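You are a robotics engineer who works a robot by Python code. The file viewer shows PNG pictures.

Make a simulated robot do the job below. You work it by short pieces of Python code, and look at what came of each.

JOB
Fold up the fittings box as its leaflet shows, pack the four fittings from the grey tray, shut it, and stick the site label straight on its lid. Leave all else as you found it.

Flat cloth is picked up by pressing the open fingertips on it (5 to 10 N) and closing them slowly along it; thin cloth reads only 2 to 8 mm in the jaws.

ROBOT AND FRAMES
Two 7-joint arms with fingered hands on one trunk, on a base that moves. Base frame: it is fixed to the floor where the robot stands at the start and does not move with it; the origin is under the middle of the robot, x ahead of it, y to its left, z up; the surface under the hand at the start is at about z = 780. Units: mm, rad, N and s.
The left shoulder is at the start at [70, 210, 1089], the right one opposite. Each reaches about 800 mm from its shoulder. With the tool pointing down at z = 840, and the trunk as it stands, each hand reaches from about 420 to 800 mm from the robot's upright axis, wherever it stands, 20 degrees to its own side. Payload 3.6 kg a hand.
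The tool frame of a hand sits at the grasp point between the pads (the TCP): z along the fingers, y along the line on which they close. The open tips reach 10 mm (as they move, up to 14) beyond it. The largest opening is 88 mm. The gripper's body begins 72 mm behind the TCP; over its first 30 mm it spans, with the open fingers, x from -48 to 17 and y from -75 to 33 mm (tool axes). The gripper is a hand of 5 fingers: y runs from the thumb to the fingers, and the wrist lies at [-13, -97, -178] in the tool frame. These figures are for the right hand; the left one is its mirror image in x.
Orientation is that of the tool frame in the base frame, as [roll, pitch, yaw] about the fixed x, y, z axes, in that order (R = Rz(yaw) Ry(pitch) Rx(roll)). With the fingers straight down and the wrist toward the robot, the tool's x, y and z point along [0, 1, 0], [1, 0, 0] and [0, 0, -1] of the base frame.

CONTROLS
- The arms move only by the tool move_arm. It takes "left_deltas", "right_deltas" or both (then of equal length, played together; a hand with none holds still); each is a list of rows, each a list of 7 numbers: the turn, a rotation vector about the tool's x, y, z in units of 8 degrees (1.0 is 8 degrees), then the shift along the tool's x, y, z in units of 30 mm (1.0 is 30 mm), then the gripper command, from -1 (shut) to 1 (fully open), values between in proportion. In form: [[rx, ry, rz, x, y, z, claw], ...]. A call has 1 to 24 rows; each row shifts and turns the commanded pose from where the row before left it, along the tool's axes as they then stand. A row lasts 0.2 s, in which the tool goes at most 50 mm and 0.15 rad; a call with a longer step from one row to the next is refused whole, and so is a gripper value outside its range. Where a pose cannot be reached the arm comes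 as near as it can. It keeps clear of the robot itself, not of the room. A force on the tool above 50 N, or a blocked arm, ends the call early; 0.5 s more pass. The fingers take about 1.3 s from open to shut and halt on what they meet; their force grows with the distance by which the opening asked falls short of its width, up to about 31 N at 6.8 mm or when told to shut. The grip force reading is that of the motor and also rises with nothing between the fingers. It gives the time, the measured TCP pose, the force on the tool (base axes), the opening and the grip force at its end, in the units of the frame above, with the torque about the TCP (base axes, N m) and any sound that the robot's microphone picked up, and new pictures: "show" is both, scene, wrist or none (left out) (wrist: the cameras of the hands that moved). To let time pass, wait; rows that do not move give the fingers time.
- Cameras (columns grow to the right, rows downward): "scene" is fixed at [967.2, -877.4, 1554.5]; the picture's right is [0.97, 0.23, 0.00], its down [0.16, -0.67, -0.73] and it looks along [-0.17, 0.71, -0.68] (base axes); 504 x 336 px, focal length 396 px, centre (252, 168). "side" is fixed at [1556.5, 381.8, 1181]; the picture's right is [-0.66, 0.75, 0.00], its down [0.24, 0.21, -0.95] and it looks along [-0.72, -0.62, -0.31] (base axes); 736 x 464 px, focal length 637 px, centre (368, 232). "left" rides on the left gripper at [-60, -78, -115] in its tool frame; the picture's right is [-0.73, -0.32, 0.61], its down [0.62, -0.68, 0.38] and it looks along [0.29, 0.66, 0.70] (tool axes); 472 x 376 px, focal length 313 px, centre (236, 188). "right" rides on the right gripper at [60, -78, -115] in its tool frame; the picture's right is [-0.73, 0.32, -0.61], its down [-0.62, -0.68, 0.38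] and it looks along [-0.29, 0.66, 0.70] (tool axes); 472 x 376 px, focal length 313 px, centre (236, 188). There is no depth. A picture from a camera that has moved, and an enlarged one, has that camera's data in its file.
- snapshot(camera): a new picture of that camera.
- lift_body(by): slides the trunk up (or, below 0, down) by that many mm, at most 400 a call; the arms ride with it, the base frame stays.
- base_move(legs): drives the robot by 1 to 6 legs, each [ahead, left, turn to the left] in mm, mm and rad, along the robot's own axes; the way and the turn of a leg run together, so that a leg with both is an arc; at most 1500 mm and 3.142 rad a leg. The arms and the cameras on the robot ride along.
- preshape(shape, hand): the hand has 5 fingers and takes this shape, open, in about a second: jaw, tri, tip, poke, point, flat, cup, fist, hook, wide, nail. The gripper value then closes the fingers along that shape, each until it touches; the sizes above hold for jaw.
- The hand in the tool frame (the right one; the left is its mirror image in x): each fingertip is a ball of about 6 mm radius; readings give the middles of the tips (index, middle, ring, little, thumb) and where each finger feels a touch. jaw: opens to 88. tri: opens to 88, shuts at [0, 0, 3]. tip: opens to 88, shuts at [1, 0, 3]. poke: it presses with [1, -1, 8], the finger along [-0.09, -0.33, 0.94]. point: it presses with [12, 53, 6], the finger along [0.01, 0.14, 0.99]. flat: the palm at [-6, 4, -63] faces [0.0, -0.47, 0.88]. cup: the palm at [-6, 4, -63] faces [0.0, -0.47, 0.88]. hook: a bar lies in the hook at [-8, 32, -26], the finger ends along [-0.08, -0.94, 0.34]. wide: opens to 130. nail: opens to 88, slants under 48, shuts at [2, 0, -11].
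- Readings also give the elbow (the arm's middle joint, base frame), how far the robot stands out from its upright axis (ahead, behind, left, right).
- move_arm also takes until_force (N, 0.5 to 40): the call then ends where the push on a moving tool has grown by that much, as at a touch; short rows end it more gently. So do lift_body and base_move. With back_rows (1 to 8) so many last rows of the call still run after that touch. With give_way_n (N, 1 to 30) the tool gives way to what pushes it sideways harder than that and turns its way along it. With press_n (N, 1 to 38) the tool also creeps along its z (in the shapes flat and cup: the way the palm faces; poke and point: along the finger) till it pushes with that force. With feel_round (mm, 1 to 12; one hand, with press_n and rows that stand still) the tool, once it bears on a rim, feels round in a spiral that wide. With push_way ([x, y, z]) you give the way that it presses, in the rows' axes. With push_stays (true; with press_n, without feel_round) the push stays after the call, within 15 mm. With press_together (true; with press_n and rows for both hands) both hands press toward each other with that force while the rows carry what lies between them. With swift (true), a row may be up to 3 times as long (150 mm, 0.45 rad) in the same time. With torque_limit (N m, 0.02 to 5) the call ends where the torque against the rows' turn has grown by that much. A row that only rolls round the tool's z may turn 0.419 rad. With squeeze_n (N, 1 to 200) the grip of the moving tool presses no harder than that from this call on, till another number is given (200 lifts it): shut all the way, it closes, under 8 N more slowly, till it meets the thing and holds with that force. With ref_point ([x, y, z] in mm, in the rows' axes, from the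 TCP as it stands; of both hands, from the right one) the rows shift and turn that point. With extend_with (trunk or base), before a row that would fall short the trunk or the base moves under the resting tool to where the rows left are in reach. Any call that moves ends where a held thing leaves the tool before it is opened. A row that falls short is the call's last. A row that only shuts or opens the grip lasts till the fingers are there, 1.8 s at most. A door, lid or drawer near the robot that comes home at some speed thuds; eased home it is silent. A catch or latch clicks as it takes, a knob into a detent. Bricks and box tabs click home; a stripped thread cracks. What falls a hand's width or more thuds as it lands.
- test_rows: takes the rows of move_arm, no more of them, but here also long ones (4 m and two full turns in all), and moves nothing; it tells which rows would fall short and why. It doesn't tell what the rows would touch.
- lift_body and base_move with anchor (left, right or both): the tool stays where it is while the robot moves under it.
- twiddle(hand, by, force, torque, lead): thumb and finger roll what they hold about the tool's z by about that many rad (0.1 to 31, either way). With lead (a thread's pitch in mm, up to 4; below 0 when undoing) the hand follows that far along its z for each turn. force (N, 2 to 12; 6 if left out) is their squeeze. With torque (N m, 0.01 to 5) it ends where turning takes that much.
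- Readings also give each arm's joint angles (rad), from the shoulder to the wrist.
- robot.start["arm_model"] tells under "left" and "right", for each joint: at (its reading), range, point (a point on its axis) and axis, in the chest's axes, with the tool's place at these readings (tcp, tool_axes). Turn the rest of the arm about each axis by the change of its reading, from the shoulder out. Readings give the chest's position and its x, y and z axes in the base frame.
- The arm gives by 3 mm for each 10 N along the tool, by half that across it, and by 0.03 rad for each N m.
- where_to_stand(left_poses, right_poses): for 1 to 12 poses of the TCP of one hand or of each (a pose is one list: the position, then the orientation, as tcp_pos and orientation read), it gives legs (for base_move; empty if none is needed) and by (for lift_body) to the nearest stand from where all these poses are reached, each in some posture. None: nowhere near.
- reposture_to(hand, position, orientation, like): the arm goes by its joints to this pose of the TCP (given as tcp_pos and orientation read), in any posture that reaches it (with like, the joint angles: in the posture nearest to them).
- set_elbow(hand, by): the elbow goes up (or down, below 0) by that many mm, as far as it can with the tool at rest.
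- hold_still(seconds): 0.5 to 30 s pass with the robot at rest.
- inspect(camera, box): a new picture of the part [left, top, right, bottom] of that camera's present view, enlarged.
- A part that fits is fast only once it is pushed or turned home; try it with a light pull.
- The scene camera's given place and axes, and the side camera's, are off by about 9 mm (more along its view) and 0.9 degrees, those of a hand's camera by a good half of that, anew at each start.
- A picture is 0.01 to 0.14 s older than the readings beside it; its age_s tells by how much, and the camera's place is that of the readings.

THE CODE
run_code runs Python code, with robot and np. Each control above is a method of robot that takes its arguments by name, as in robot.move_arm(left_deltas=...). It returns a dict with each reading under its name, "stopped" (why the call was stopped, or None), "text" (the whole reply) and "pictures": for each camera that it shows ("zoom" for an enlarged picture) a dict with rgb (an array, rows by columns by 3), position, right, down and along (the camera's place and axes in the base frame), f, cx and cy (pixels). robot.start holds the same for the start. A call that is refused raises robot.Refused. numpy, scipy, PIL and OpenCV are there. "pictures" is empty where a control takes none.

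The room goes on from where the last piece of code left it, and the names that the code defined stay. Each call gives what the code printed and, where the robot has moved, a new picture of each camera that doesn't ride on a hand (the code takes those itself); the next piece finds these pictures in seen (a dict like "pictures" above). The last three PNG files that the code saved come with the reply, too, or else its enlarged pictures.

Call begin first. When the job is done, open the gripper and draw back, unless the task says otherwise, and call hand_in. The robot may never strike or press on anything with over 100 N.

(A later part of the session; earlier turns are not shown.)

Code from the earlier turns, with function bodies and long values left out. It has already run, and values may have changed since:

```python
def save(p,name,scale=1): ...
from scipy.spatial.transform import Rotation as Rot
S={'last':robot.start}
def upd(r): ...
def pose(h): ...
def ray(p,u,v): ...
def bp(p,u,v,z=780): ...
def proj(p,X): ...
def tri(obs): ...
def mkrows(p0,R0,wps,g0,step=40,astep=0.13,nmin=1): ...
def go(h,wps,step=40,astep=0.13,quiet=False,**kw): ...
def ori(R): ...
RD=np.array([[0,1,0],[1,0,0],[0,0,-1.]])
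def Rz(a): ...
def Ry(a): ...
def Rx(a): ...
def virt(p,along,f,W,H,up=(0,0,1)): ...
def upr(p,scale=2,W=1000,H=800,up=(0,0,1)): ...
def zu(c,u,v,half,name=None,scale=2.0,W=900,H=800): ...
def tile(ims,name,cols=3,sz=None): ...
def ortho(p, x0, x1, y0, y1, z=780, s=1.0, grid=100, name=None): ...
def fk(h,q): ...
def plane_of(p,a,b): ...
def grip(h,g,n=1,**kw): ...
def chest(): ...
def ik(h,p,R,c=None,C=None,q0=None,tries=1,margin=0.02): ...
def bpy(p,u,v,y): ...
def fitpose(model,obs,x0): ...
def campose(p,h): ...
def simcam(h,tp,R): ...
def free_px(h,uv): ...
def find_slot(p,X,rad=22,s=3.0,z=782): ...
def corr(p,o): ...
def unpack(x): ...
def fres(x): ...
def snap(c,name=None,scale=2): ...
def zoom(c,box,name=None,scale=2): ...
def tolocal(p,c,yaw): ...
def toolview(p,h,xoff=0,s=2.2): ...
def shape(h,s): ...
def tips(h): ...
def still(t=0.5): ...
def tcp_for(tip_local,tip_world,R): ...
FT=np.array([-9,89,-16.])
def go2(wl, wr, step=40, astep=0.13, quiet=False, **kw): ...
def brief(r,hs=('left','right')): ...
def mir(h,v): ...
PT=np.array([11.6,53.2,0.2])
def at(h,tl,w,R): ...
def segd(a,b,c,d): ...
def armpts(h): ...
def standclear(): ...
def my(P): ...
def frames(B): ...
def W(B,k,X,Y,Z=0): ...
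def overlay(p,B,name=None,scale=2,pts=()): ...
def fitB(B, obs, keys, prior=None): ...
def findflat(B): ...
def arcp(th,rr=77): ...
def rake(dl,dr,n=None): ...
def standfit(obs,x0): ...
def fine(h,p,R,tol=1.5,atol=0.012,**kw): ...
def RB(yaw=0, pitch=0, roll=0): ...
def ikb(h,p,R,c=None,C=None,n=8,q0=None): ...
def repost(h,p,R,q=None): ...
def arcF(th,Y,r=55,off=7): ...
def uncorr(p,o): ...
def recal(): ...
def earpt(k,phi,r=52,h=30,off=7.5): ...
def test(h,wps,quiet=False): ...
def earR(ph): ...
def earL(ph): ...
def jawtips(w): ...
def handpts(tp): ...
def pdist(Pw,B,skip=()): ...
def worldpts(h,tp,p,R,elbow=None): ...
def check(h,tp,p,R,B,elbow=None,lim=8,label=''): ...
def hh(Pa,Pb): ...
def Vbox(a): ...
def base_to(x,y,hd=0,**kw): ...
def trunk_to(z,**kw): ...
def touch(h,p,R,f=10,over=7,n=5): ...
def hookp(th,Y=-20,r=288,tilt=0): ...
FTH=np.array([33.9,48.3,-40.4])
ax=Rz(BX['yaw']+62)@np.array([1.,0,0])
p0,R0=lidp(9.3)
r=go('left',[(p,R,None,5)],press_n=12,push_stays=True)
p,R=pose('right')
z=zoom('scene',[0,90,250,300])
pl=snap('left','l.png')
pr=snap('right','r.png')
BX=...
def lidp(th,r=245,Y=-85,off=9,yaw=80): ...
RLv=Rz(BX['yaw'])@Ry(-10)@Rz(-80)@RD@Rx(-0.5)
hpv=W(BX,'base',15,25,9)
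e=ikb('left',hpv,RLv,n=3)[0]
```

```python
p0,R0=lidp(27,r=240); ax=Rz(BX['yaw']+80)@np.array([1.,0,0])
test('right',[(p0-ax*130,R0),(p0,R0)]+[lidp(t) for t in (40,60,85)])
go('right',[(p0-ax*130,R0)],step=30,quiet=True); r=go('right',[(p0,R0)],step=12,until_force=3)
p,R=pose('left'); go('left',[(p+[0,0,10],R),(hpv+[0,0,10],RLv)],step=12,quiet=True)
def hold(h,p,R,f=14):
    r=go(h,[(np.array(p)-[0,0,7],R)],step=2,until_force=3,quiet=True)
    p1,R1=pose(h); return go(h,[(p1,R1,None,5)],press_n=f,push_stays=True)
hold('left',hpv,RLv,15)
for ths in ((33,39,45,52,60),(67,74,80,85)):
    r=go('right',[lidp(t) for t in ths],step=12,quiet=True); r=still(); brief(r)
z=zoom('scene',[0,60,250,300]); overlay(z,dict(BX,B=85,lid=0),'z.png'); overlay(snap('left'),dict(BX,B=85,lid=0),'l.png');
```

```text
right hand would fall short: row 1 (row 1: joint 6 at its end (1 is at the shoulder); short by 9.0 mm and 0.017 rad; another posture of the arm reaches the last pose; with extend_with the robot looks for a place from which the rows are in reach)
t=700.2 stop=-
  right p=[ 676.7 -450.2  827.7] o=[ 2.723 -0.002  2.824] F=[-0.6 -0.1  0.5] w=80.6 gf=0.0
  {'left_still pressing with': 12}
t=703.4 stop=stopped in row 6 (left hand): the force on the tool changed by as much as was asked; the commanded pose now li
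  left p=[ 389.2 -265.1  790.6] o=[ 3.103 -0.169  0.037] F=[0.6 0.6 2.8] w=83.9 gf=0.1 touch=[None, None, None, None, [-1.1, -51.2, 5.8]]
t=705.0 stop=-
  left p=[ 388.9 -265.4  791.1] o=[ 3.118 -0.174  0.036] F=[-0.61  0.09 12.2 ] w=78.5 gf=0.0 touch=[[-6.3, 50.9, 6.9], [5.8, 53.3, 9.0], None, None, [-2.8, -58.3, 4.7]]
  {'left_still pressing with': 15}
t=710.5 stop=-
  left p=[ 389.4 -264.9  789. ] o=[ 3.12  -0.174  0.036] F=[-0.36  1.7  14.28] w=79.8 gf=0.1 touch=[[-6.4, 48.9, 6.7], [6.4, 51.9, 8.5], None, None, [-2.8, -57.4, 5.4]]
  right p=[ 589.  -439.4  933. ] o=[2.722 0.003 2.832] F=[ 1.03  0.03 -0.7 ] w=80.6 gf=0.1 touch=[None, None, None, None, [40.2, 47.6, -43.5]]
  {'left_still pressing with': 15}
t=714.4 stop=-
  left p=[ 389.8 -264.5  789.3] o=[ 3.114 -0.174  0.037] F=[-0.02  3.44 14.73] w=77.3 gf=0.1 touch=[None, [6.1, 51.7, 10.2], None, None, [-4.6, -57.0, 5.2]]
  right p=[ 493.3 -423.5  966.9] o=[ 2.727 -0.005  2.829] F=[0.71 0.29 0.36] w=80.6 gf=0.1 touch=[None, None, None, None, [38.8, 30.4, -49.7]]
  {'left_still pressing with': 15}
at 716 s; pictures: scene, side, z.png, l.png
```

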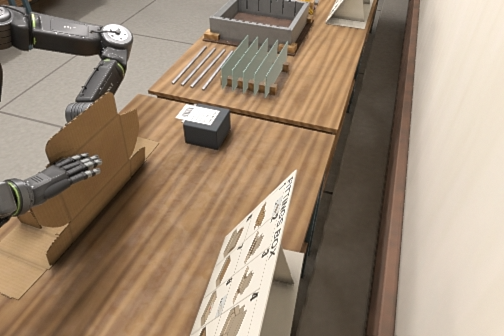

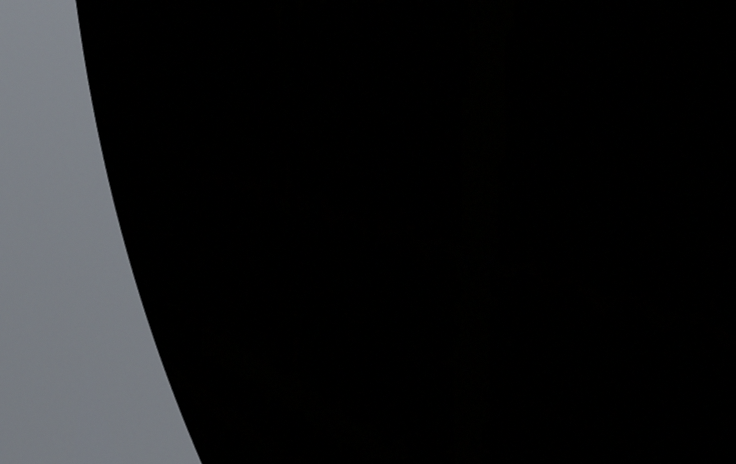

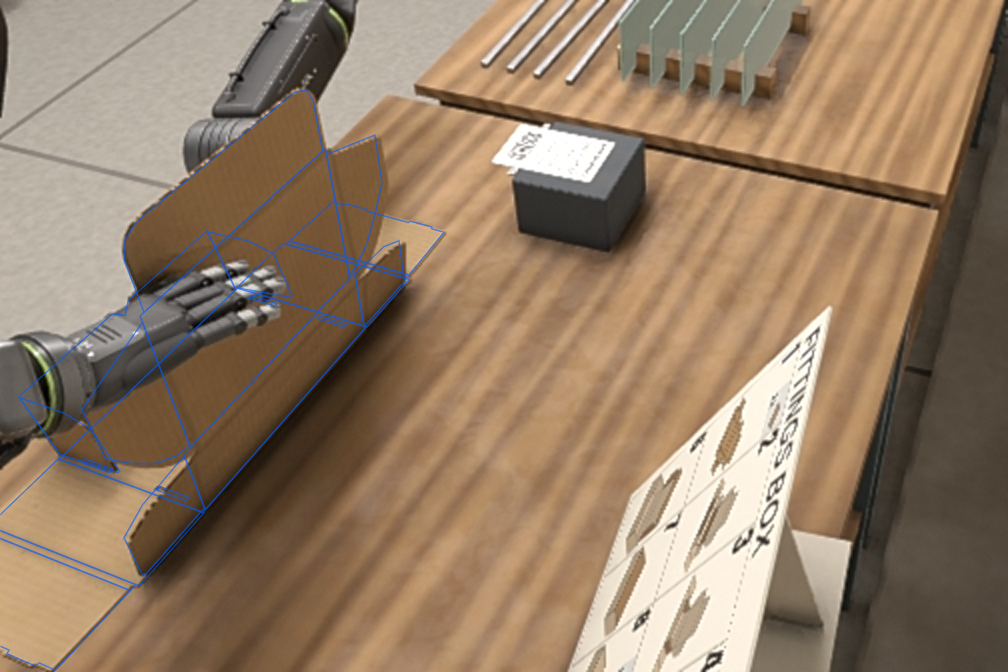

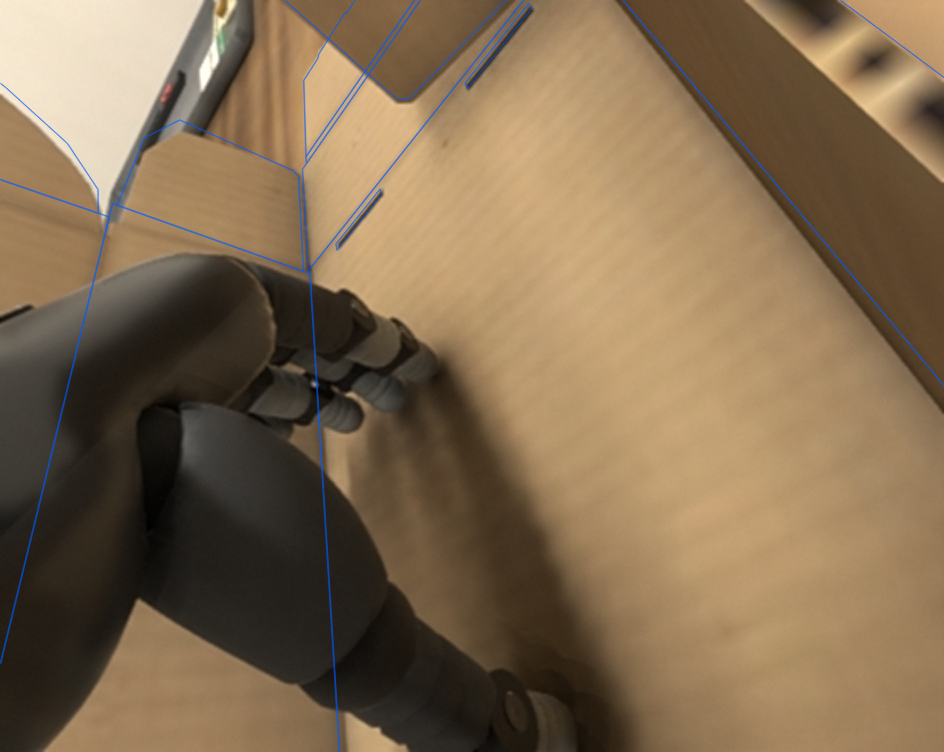

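```python
go('right',[lidp(t) for t in (75,65,55,46)],step=15,quiet=True)
BX.update(B=55,lid=0)
p,R=pose('left'); go('left',[(p+[0,0,95],R),(p+[-10,210,100],RB(-75,0))],step=25,quiet=True)
grip('left',0.5)
base_to(-60,-255,anchor='both')
RLv=RB(-75,1.5); hpv=W(BX,'base',-12,228,9)
e=ikb('left',hpv,RLv,n=3)[0];print(e)
for th in (46,90,115,134):
    ps=lidp(th,yaw=85);e2=ikb('right',*ps,n=3)[0];print(e2)
    b=dict(BX,B=max(th-6,BX['B']),lid=9);check('left',jawtips(66),hpv,RLv,b,e[3],label=th);check('right','flat',*ps,b,e2[3],label=th)
test('right',[lidp(t,yaw=85) for t in (60,80,100,120,134)])
go('left',[(hpv+[0,0,40],RLv),(hpv+[0,0,10],RLv)],step=15,quiet=True)
hold('left',hpv,RLv,16)
z=zoom('scene',[0,60,250,300]); overlay(z,BX,'z.png');
```

```text
base None [-41.5, -254.9, 0.004]
(0.0, 0.53, array([ 0.997,  1.099, -1.348,  1.866,  1.767, -0.886, -0.917]), array([ 167.432,  218.764, 1033.828]))
(8.1, 0.03, array([ 1.387,  0.326, -1.415,  0.195,  2.522, -1.386, -1.665]), array([ 323.944, -532.432, 1067.785]))
46 left SL{1: 0, 0: 1, 2: 3} sL{1: 4, 2: 4, 0: 7} IL{4: -2, 2: 8} table{4: 1, 1: 2, 0: 3, 2: 5}
46 right 
(0.0, 0.45, array([ 1.168,  1.057, -1.114,  1.702,  2.209, -0.959, -0.977]), array([ 193.629, -716.421, 1062.386]))
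90 left SL{1: 0, 0: 1, 2: 3} sL{1: 4, 2: 4, 0: 7} IL{4: -2, 2: 8} table{4: 1, 1: 2, 0: 3, 2: 5}
90 right lid{14: 8} tuck{4: 2, 14: 4}
(0.0, 0.37, array([ 0.689,  1.245, -0.722,  2.146,  2.043, -0.838, -0.801]), array([ 120.037, -746.791, 1042.693]))
115 left SL{1: 0, 0: 1, 2: 3} sL{1: 4, 2: 4, 0: 7} IL{4: -2, 2: 8} table{4: 1, 1: 2, 0: 3, 2: 5}
115 right lid{14: 5} tuck{4: 2, 14: 2}
(0.0, 0.15, array([ 0.331,  1.397, -0.611,  2.363,  1.996, -0.613, -0.874]), array([  74.284, -761.764, 1060.786]))
134 left eBL{13: 5} SL{1: 0, 0: 1, 2: 3} sL{1: 4, 2: 4, 0: 7} IL{4: -2, 2: 8} table{4: 1, 1: 2, 0: 3, 2: 5}
134 right lid{14: 2} tuck{14: 1, 4: 2} dR{14: 6}
every row is in reach
t=731.0 stop=stopped in row 7 (left hand): the force on the tool changed by as much as was asked; the commanded pose now li
  left p=[391.3 -59.2 793.6] o=[ 3.116 -0.004  0.125] F=[ 0.  -0.2  0.8] w=65.3 gf=0.1
t=732.4 stop=-
  left p=[392.2 -60.  791.2] o=[ 3.13  -0.006  0.128] F=[-0.36 -1.44 14.25] w=65.8 gf=0.1 touch=[None, [6.7, 40.4, 10.0], None, None, [-2.8, -45.0, 8.6]]
  {'left_still pressing with': 16}
at 732 s; pictures: scene, side, z.png
```

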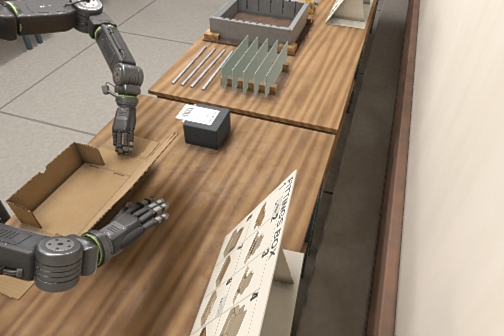

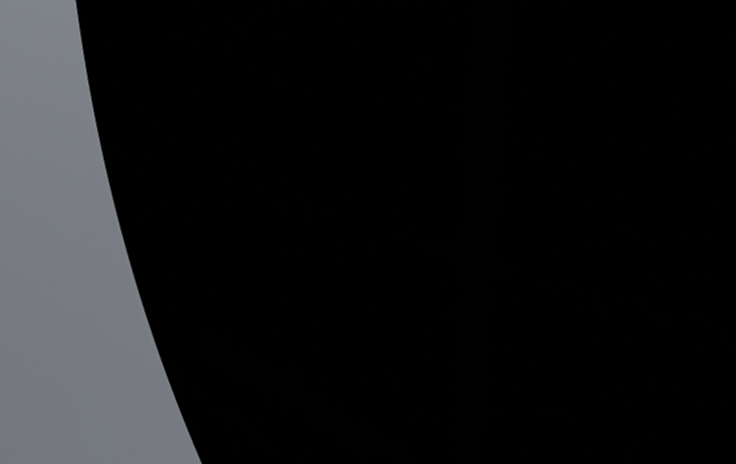

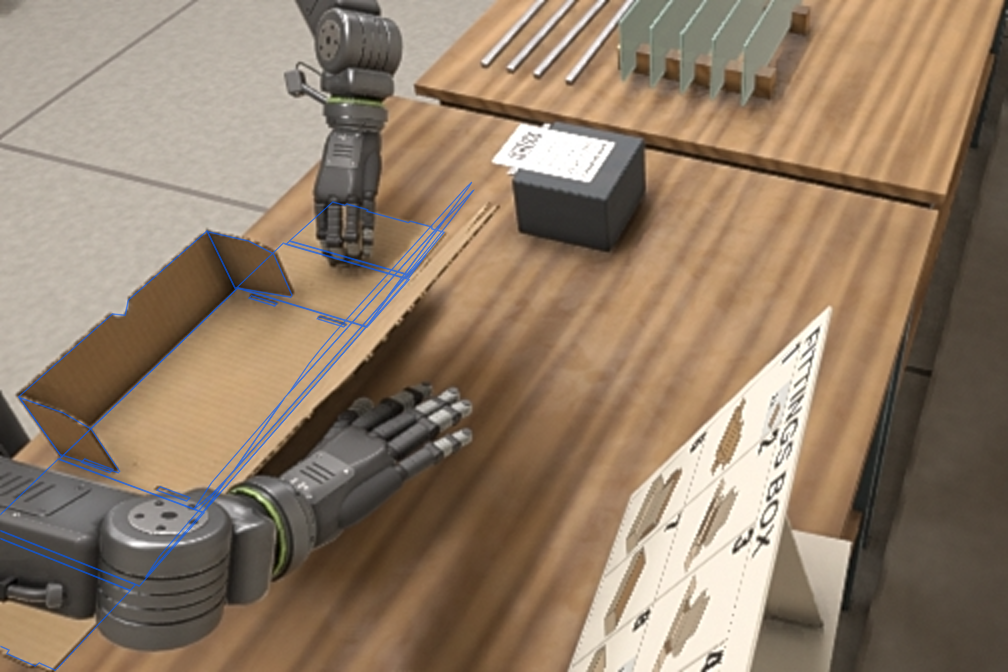

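```python
for ths in ((54,62,70,78,86),(94,102,110)):
    r=go('right',[lidp(t,yaw=84) for t in ths],step=12,quiet=True); r=still(); brief(r)
z=zoom('scene',[0,60,250,300]); overlay(z,dict(BX,B=104,lid=8),'z.png'); overlay(snap('left'),dict(BX,B=104,lid=8),'l.png');
```

```text
t=736.5 stop=-
  left p=[392.4 -59.5 791.1] o=[ 3.128 -0.004  0.13 ] F=[-0.38  1.49 16.15] w=61.7 gf=0.7 touch=[None, [6.7, 36.6, 9.2], None, None, [-3.7, -45.1, 8.3]]
  right p=[ 489.5 -422.6  969.9] o=[2.724 0.003 2.894] F=[ 0.78  0.32 -0.18] w=80.6 gf=0.0 touch=[None, None, None, None, [40.2, 46.9, -44.3]]
  {'left_still pressing with': 16}
t=739.4 stop=-
  left p=[392.4 -59.6 791.1] o=[ 3.128 -0.004  0.13 ] F=[-0.59  0.91 15.5 ] w=61.8 gf=0.6 touch=[None, [6.7, 37.5, 8.3], None, None, [-3.7, -45.0, 7.9]]
  right p=[ 388.1 -405.8  960. ] o=[2.722 0.    2.902] F=[ 0.15 -0.29  0.54] w=80.6 gf=0.0 touch=[None, None, None, None, [33.9, 45.4, -35.8]]
  {'left_still pressing with': 16}
at 739 s; pictures: scene, side, z.png, l.png
```

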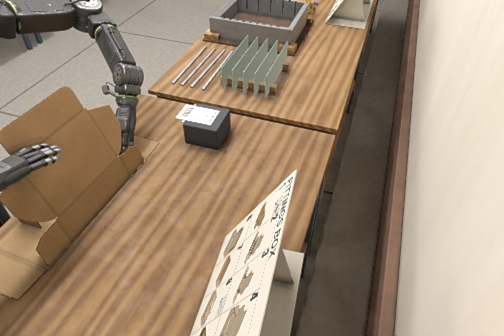

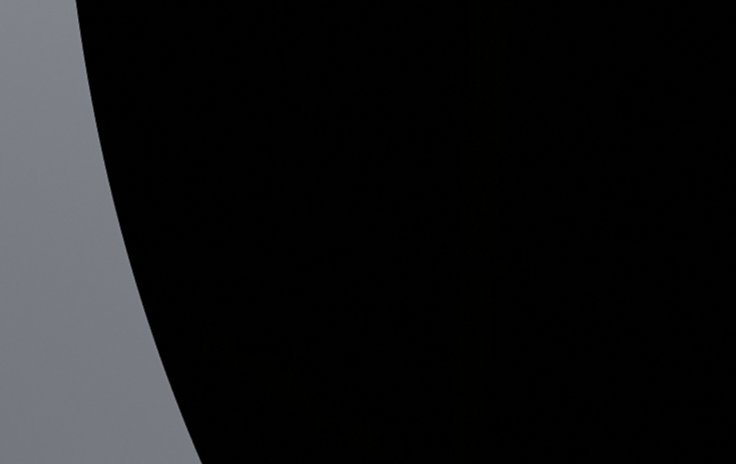

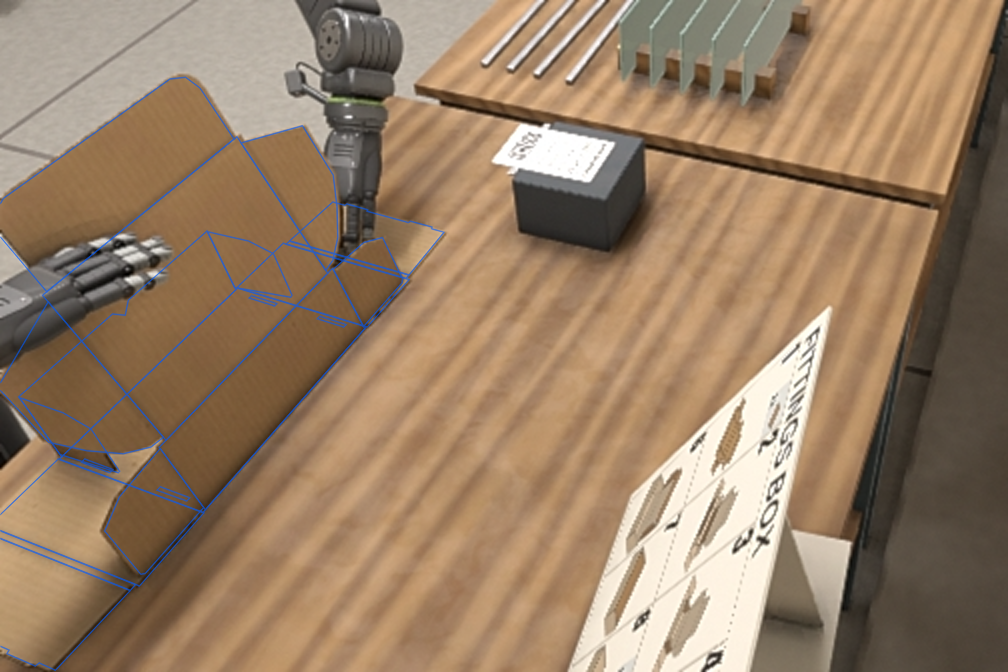

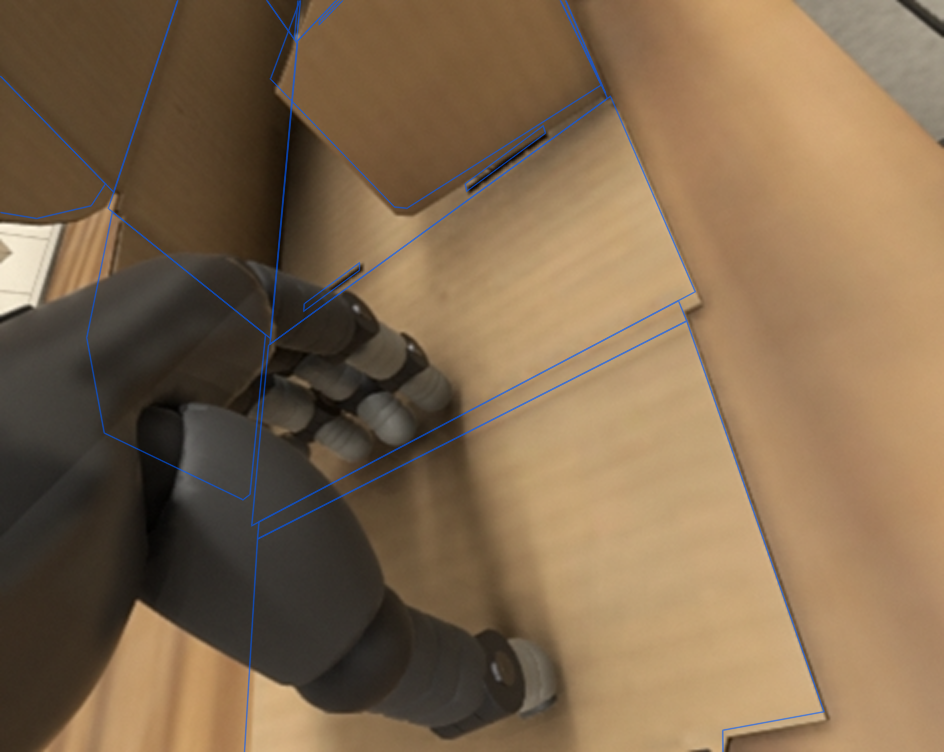

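```python
r=go('right',[lidp(t,yaw=84) for t in (117,123,129,135)],step=10,quiet=True); r=still(2); brief(r)
z1=zoom('scene',[0,60,250,300])
r=go('right',[lidp(t,yaw=84) for t in (125,115,105,95,85,76)],step=14,quiet=True); r=still(1)
z=zoom('scene',[0,60,250,300]); tile([overlay(z1,dict(BX,B=129,lid=8),scale=1.9),overlay(z,dict(BX,B=92,lid=0),scale=1.9)],'z.png',2); overlay(snap('left'),dict(BX,B=92,lid=0),'l.png');
```

```text
t=744.5 stop=-
  left p=[392.4 -59.6 791.1] o=[ 3.128 -0.004  0.13 ] F=[-0.36  1.36 15.79] w=61.8 gf=0.6 touch=[None, [7.2, 36.9, 8.8], None, None, [-3.2, -45.3, 8.3]]
  right p=[ 299.6 -396.1  905.2] o=[ 2.725 -0.007  2.901] F=[ 0.44 -0.19  0.7 ] w=80.6 gf=0.0 touch=[None, None, None, None, [35.8, 44.3, -35.8]]
  {'left_still pressing with': 16}
at 750 s; pictures: scene, side, z.png, l.png
```

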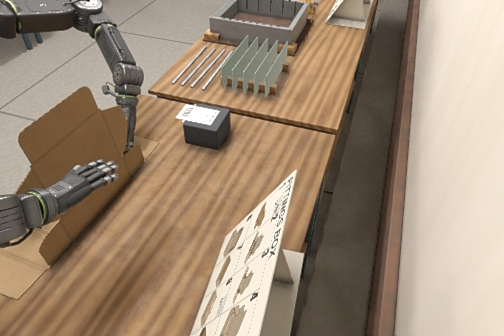

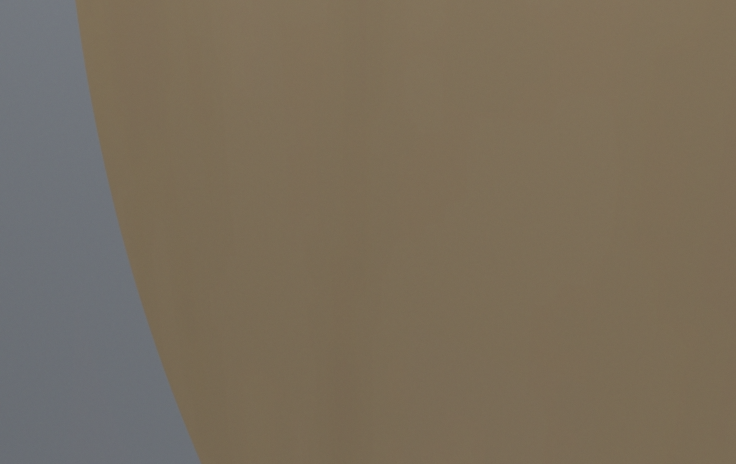

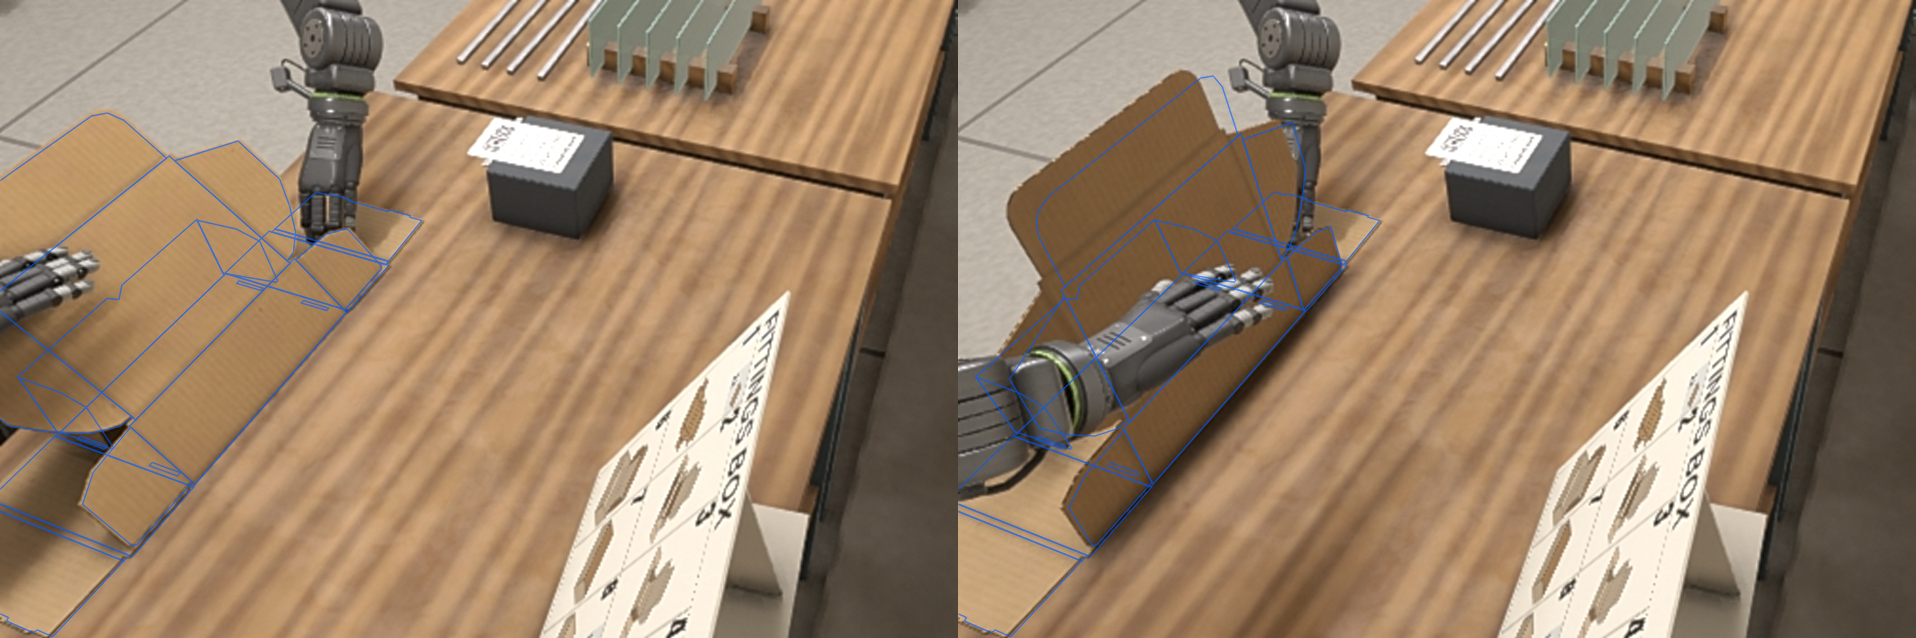

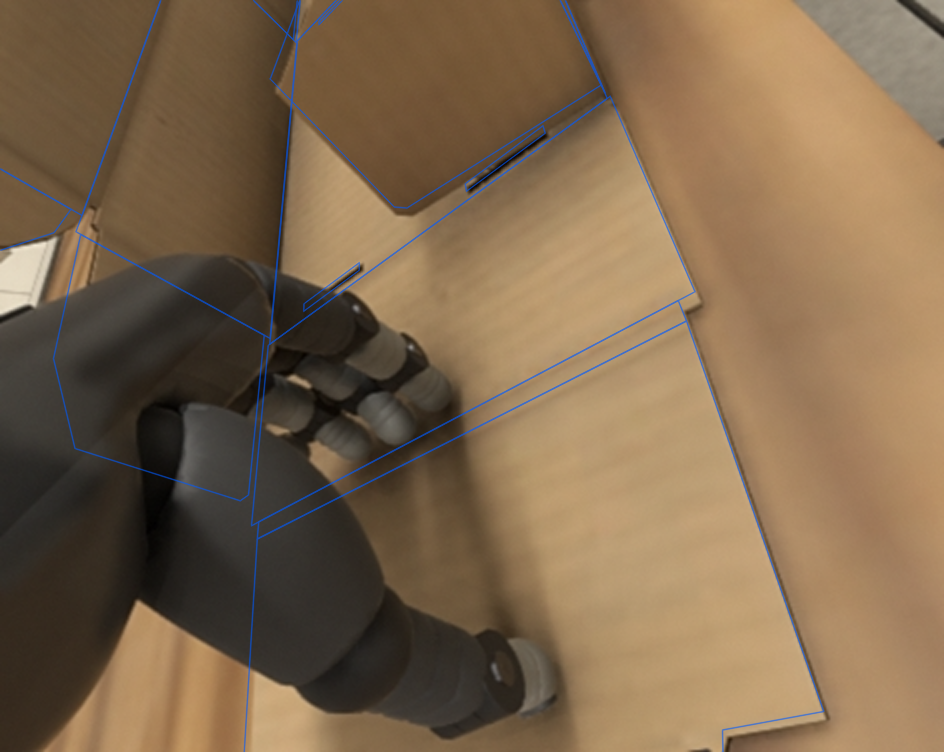

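```python
p,R=pose('right'); go('right',[(p+[0,-160,0],R),(p+[-110,-230,0],R)],step=30,quiet=True)
za=zoom('scene',[0,60,180,300]); r=still(20); zb=zoom('scene',[0,60,180,300])
tile([overlay(za,dict(BX,B=97,lid=0),scale=1.9),overlay(zb,dict(BX,B=97,lid=0),scale=1.9)],'z.png',2); overlay(snap('right'),dict(BX,B=97,lid=0),'r.png');
```

```text
at 774 s; pictures: scene, side, z.png, r.png
```

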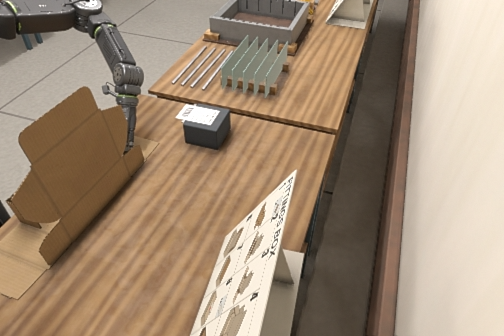

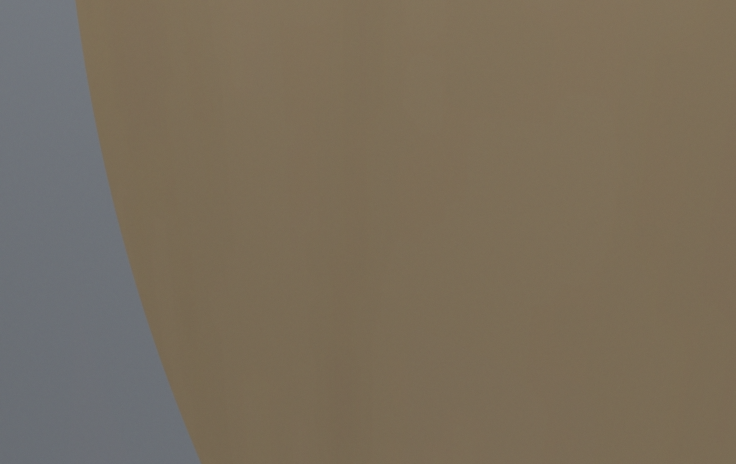

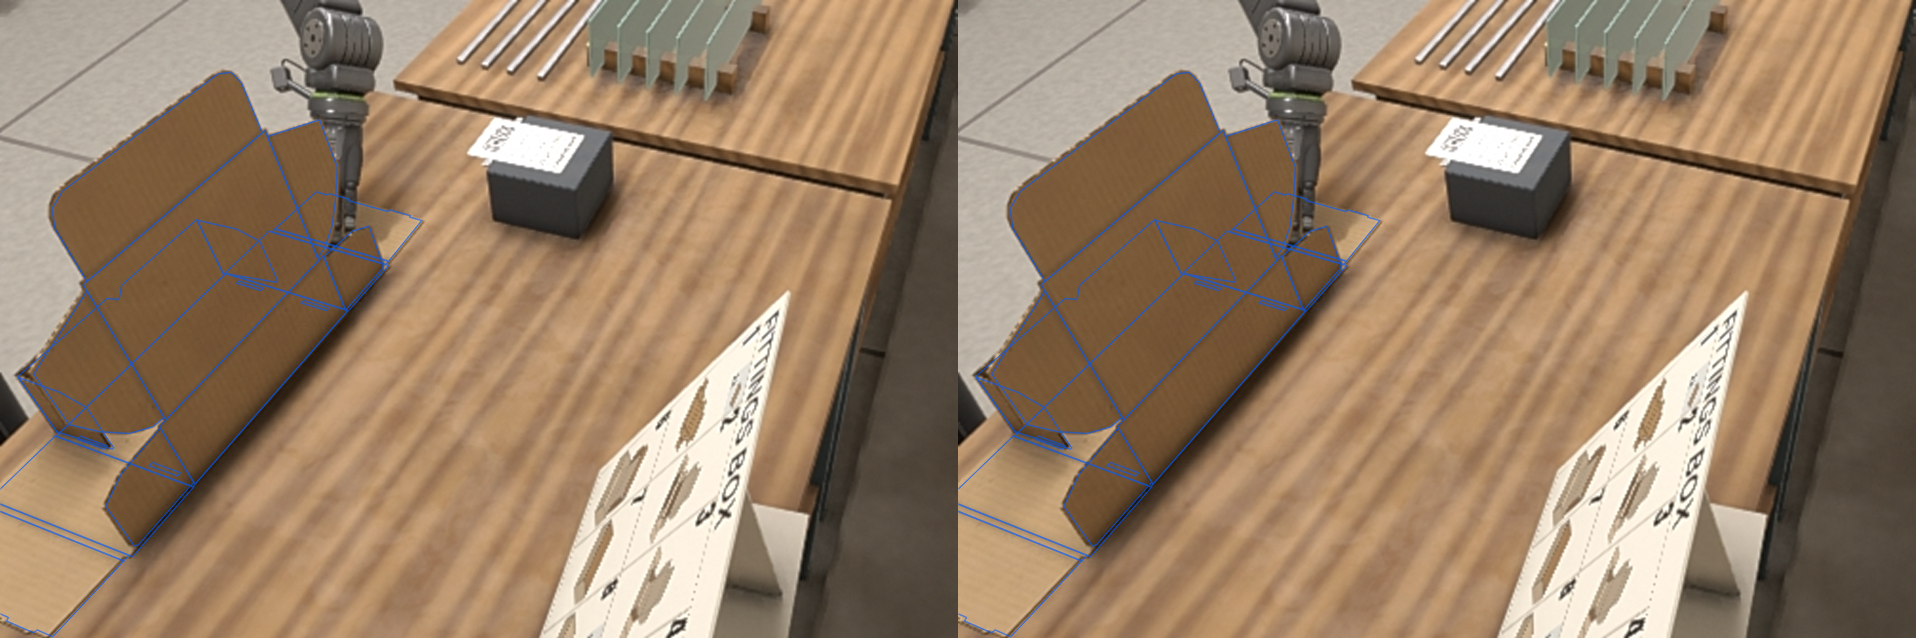

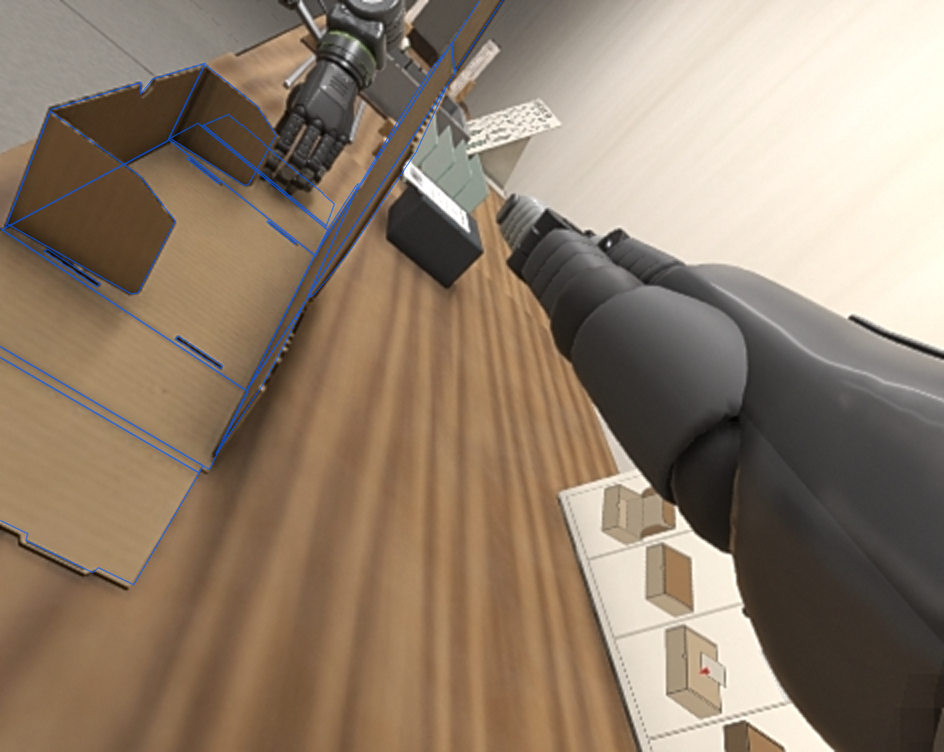

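```python
def lidin(th,r=190,Y=-70):
    return at('right',FT,W(dict(BX,B=th,lid=0),'lid',79+r,Y,8),RB(40,20))
BX.update(B=97,lid=0)
for th in (108,90,62):
    ps=lidin(th);e2=ikb('right',*ps,n=3)[0];print(e2);check('right','flat',*ps,dict(BX,B=min(th,97)),e2[3],label=th)
p0,R0=lidin(110)
pre=[(p0+[-10,-190,0],R0),(p0,R0)]
test('right',pre+[lidin(t) for t in (90,62)])
p,R=pose('right'); print(p,pre[0][0])
for t in np.linspace(0,1,4): check('right','flat',p*(1-t)+pre[0][0]*t,Rot.from_matrix(R).as_matrix() if t<.5 else R0,BX,label=t)
```

```text
(53.6, 0.0, array([-0.065,  0.454,  0.069,  2.513,  0.916, -1.414, -0.073]), array([  37.631, -601.356,  846.285]))
108 right 
(13.3, 0.0, array([ 0.129,  0.822, -0.2  ,  2.513,  0.779, -1.197,  0.318]), array([  82.34 , -685.625,  914.746]))
90 right lid{2: -5, 3: 0, 1: 1, 12: 3} dR{3: -2, 13: 5}
(0.0, 0.28, array([ 0.92 ,  1.167, -1.129,  2.23 ,  0.702, -0.73 ,  0.709]), array([ 149.356, -736.393, 1044.519]))
62 right lid{2: -4, 1: 1, 3: 2, 12: 5} dR{3: 1}
right hand would fall short: row 2, 3, 4 (row 2: joint 4 at its end (1 is at the shoulder); short by 164.0 mm and 0.0 rad; another posture of the arm reaches the last pose; with extend_with the robot looks for a place from which the rows are in reach)
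[ 420.9 -656.5  960.1] [ 286.822 -582.039  911.831]
0.0 right 
0.3333333333333333 right 
0.6666666666666666 right 
1.0 right
at 774 s; pictures: scene, side
```

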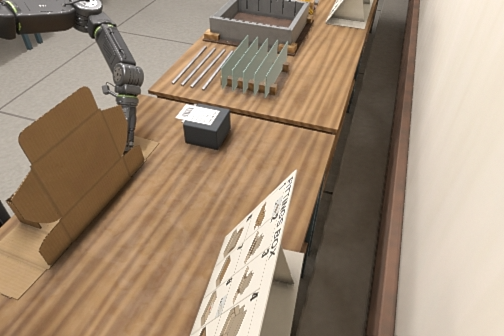

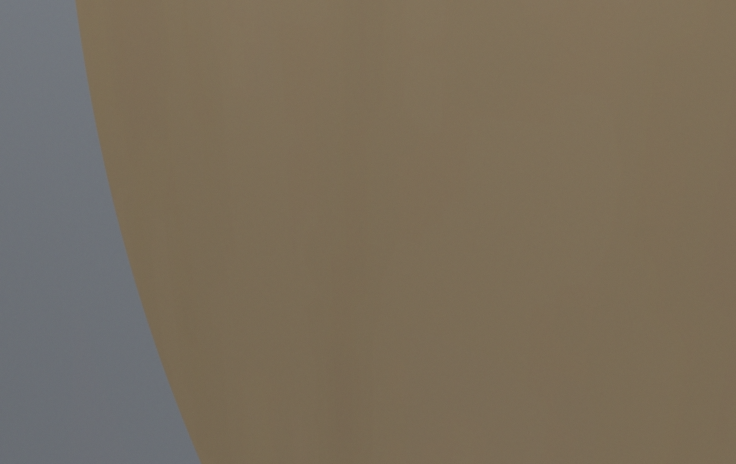

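```python
base_to(-150,-270,anchor='left'); brief(S['last'])
shape('right','point')
def lidin(th,r=190,Y=-60):
    return at('right',PT,W(dict(BX,B=th,lid=0),'lid',79+r,Y,8),RB(25,25))
for th in (108,90,62):
    ps=lidin(th);e2=ikb('right',*ps,n=3)[0];print(e2);check('right','point',*ps,dict(BX,B=min(th,97)),e2[3],label=th)
p0,R0=lidin(106)
pre=[(p0+[-10,-120,0],R0),(p0,R0)]
if test('right',pre+[lidin(t) for t in (90,62)]):
    go('right',pre,step=25,quiet=True)
    r=go('right',[lidin(t) for t in (97,90,82,74,66)],step=10,quiet=True); r=still(1); brief(r)
    za=zoom('scene',[0,60,220,300])
    r=go('right',[lidin(t) for t in (76,86,96,104)],step=14,quiet=True); r=still(1)
    zb=zoom('scene',[0,60,220,300])
    tile([overlay(za,dict(BX,B=70,lid=-6),scale=1.9),overlay(zb,dict(BX,B=90,lid=0),scale=1.9)],'z.png',2)
```

```text
base None [-151.4, -270.1, 0.004]
t=776.4 stop=-
  left p=[391.7 -60.9 791.9] o=[ 3.128 -0.006  0.127] F=[-2.4  0.8 15.8] w=62.9 gf=1.0 touch=[None, [7.9, 38.0, 9.3], None, None, [-3.4, -44.5, 7.4]]
  right p=[ 315.1 -671.4  959.7] o=[2.717 0.005 2.899] F=[0.3 0.  0.8] w=80.6 gf=0.1
  {'left_still pressing with': 16}
(0.0, 0.13, array([ 1.328,  0.976, -1.575,  2.386,  0.278, -1.157,  1.386]), array([ 108.85 , -717.466, 1076.241]))
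108 right 
(0.0, 0.33, array([ 1.328,  0.935, -1.485,  2.184,  0.397, -1.027,  1.252]), array([ 118.578, -709.305, 1076.421]))
90 right lid{0: 1, 10: 5}
(0.0, 0.57, array([ 1.191,  0.794, -1.304,  1.801,  0.486, -0.841,  0.984]), array([ 139.494, -678.819, 1043.512]))
62 right lid{0: 1}
every row is in reach
t=786.1 stop=-
  left p=[391.6 -60.4 791.9] o=[ 3.128 -0.006  0.127] F=[-1.72  0.11 15.42] w=62.2 gf=0.5 touch=[None, [7.4, 38.3, 10.2], None, None, [-3.2, -45.3, 7.6]]
  right p=[ 467.4 -396.8  936.5] o=[ 2.707 -0.001  1.863] F=[0.04 0.08 0.1 ] w=80.8 gf=0.1 touch=[[9.1, 58.4, 3.6], None, None, None, None]
  {'left_still pressing with': 16}
at 790 s; pictures: scene, side, z.png
```

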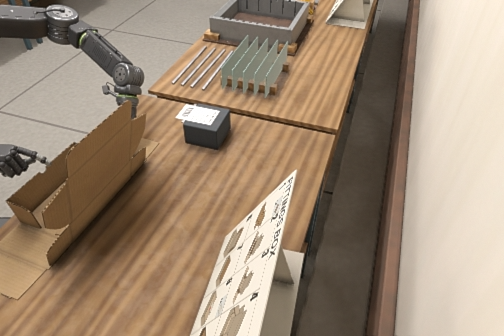

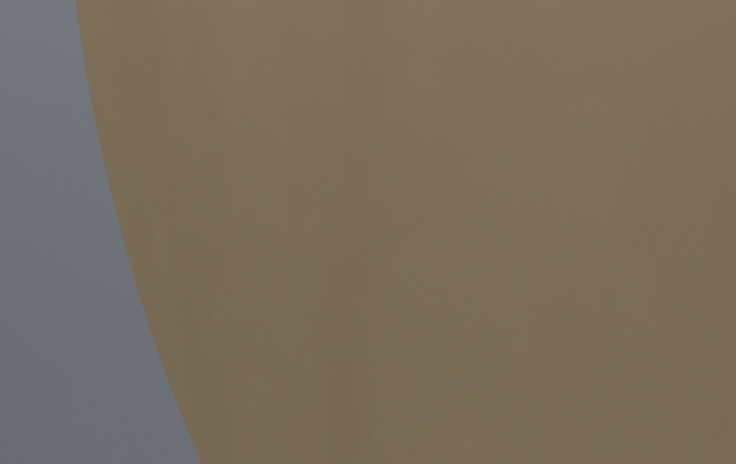

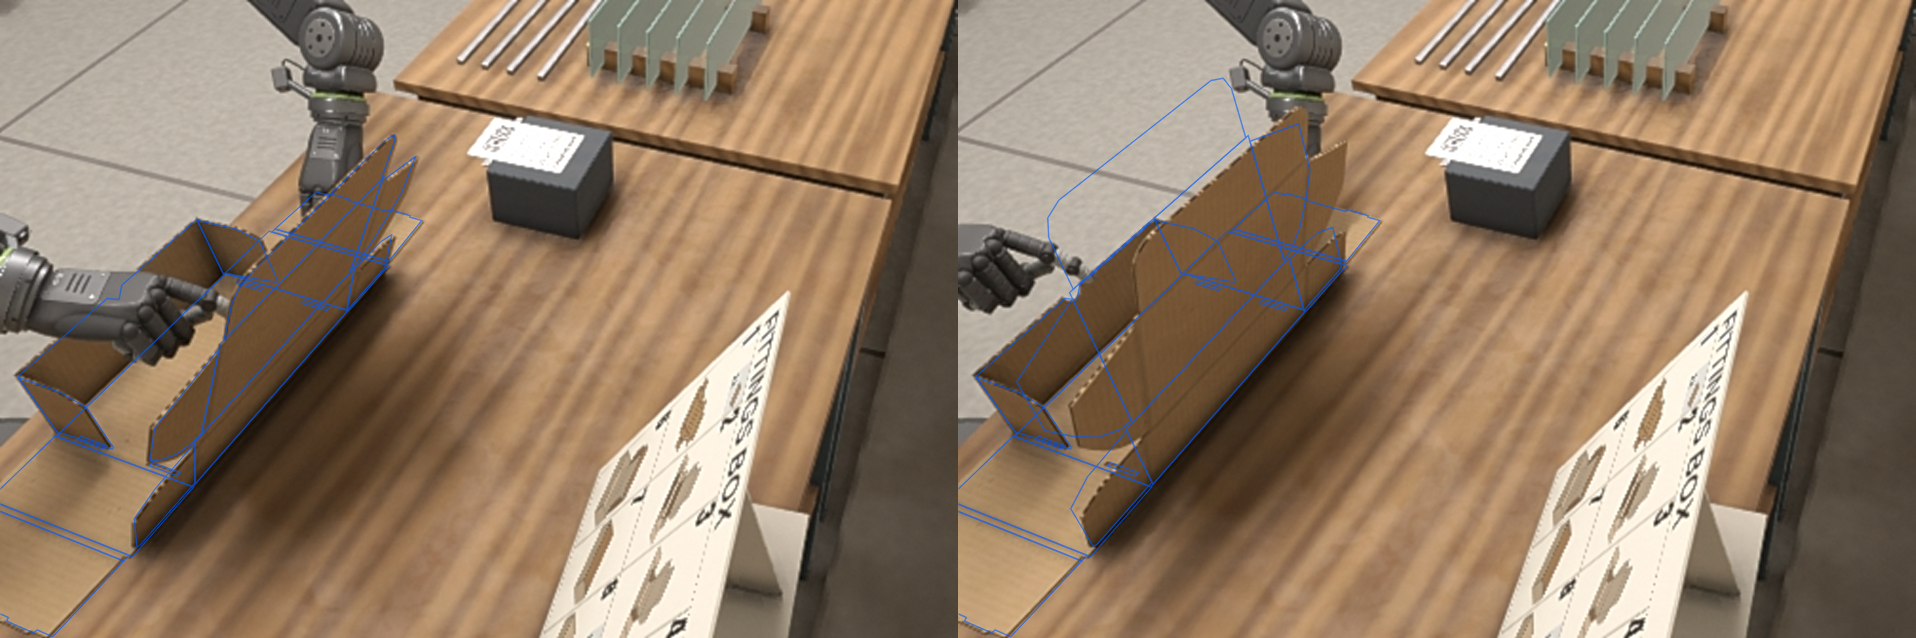

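```python
BX=fitB(dict(BX,B=72),[(zb,'dR',(280,-180.5),((1069-958)/1.9,402/1.9)),(zb,'dL',(280,180.5),((1347-958)/1.9,143/1.9)),(zb,'lid',(310.5,-112),((1139-958)/1.9,317/1.9))],['B'])
JM=np.array([-9,50,3.])
def forkp(th,r=280,Y=-40,tilt=8,yaw=0,off=8):
    return at('right',JM,W(dict(BX,B=th,lid=0),'tuck',79+r,Y,-off),RB(yaw,tilt))
shape('right','jaw')
for th in (68,90,110,125):
    ps=forkp(th);e2=ikb('right',*ps,n=3)[0];print(e2);check('right','jaw',*ps,dict(BX,B=max(th-5,BX['B']),lid=7 if th>80 else 0),e2[3],label=th)
p0,R0=forkp(66)
p,R=pose('right')
pre=[(p+[0,0,170],R),(p0+[0,0,65],R0),(p0,R0)]
test('right',pre+[forkp(t) for t in (80,95,110,125)])
```

```text
{'B': 75.3} res mm [ 4.2  3.5 -2.1 -2.4 -3.1  1.7]
(0.0, 0.31, array([ 1.988,  0.329, -1.985,  1.394,  1.239, -1.104,  1.343]), array([ 195.095, -552.769, 1235.518]))
68 right 
(0.0, 0.27, array([ 2.276,  0.372, -2.117,  1.834,  1.326, -1.142,  1.649]), array([ 151.284, -567.285, 1304.744]))
90 right tuck{10: -3, 3: -3, 13: -2, 12: -2}
(0.0, 0.25, array([ 2.453,  0.327, -2.155,  2.17 ,  1.358, -1.16 ,  1.964]), array([ 118.851, -554.616, 1345.208]))
110 right tuck{1: 1, 0: 2, 2: 2, 10: 3}
(0.0, 0.14, array([ 2.515,  0.214, -2.148,  2.373,  1.342, -1.165,  2.257]), array([ 108.355, -520.563, 1362.789]))
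125 right tuck{1: 1, 0: 2, 2: 3, 10: 6}
every row is in reach
at 793 s; pictures: scene, side
```

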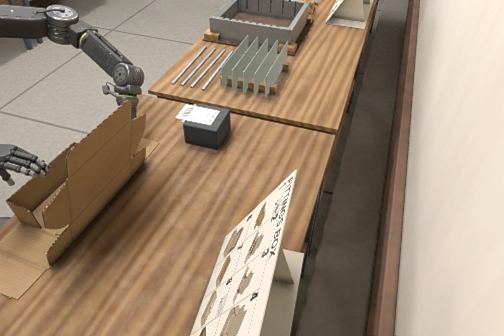

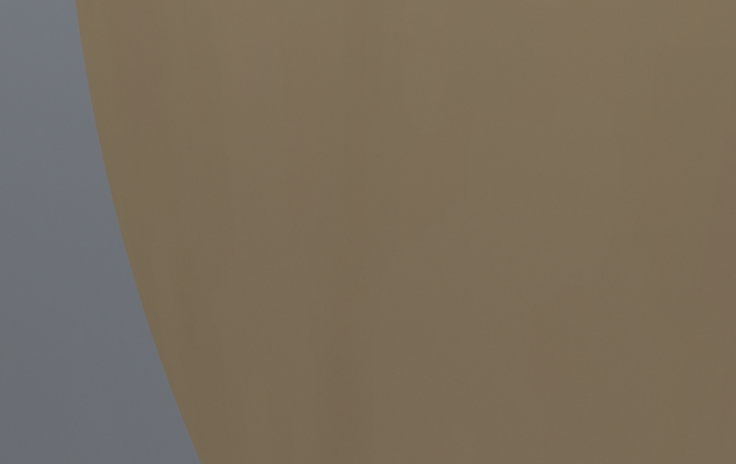

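```python
go('right',pre[:2],step=30,quiet=True); fine('right',*pre[1]); go('right',pre[2:],step=15,quiet=True)
def overfoldB(top):
    r=go('right',[forkp(t) for t in np.arange(82,top-3,8)]+[forkp(top)],step=14,quiet=True); r=still(1); brief(r)
    za=zoom('scene',[0,60,220,300])
    r=go('right',[forkp(t) for t in np.arange(top-8,84,-8)]+[forkp(81)],step=16,quiet=True); r=still(1)
    zb=zoom('scene',[0,60,220,300]); return za,zb
za,zb=overfoldB(121)
tile([overlay(za,dict(BX,B=115,lid=8),scale=1.9),overlay(zb,dict(BX,B=86,lid=0),scale=1.9)],'z.png',2)
```

```text
t=806.8 stop=-
  left p=[393.5 -58.9 792.4] o=[ 3.127 -0.005  0.128] F=[-1.32  0.61 15.71] w=62.2 gf=0.6 touch=[None, [7.4, 38.3, 9.5], None, None, [-3.8, -45.4, 8.3]]
  right p=[ 259.6 -304.6 1024.7] o=[ 3.012 -0.002  1.435] F=[0.39 0.25 0.02] w=79.6 gf=0.1
  {'left_still pressing with': 16}
at 813 s; pictures: scene, side, z.png
```

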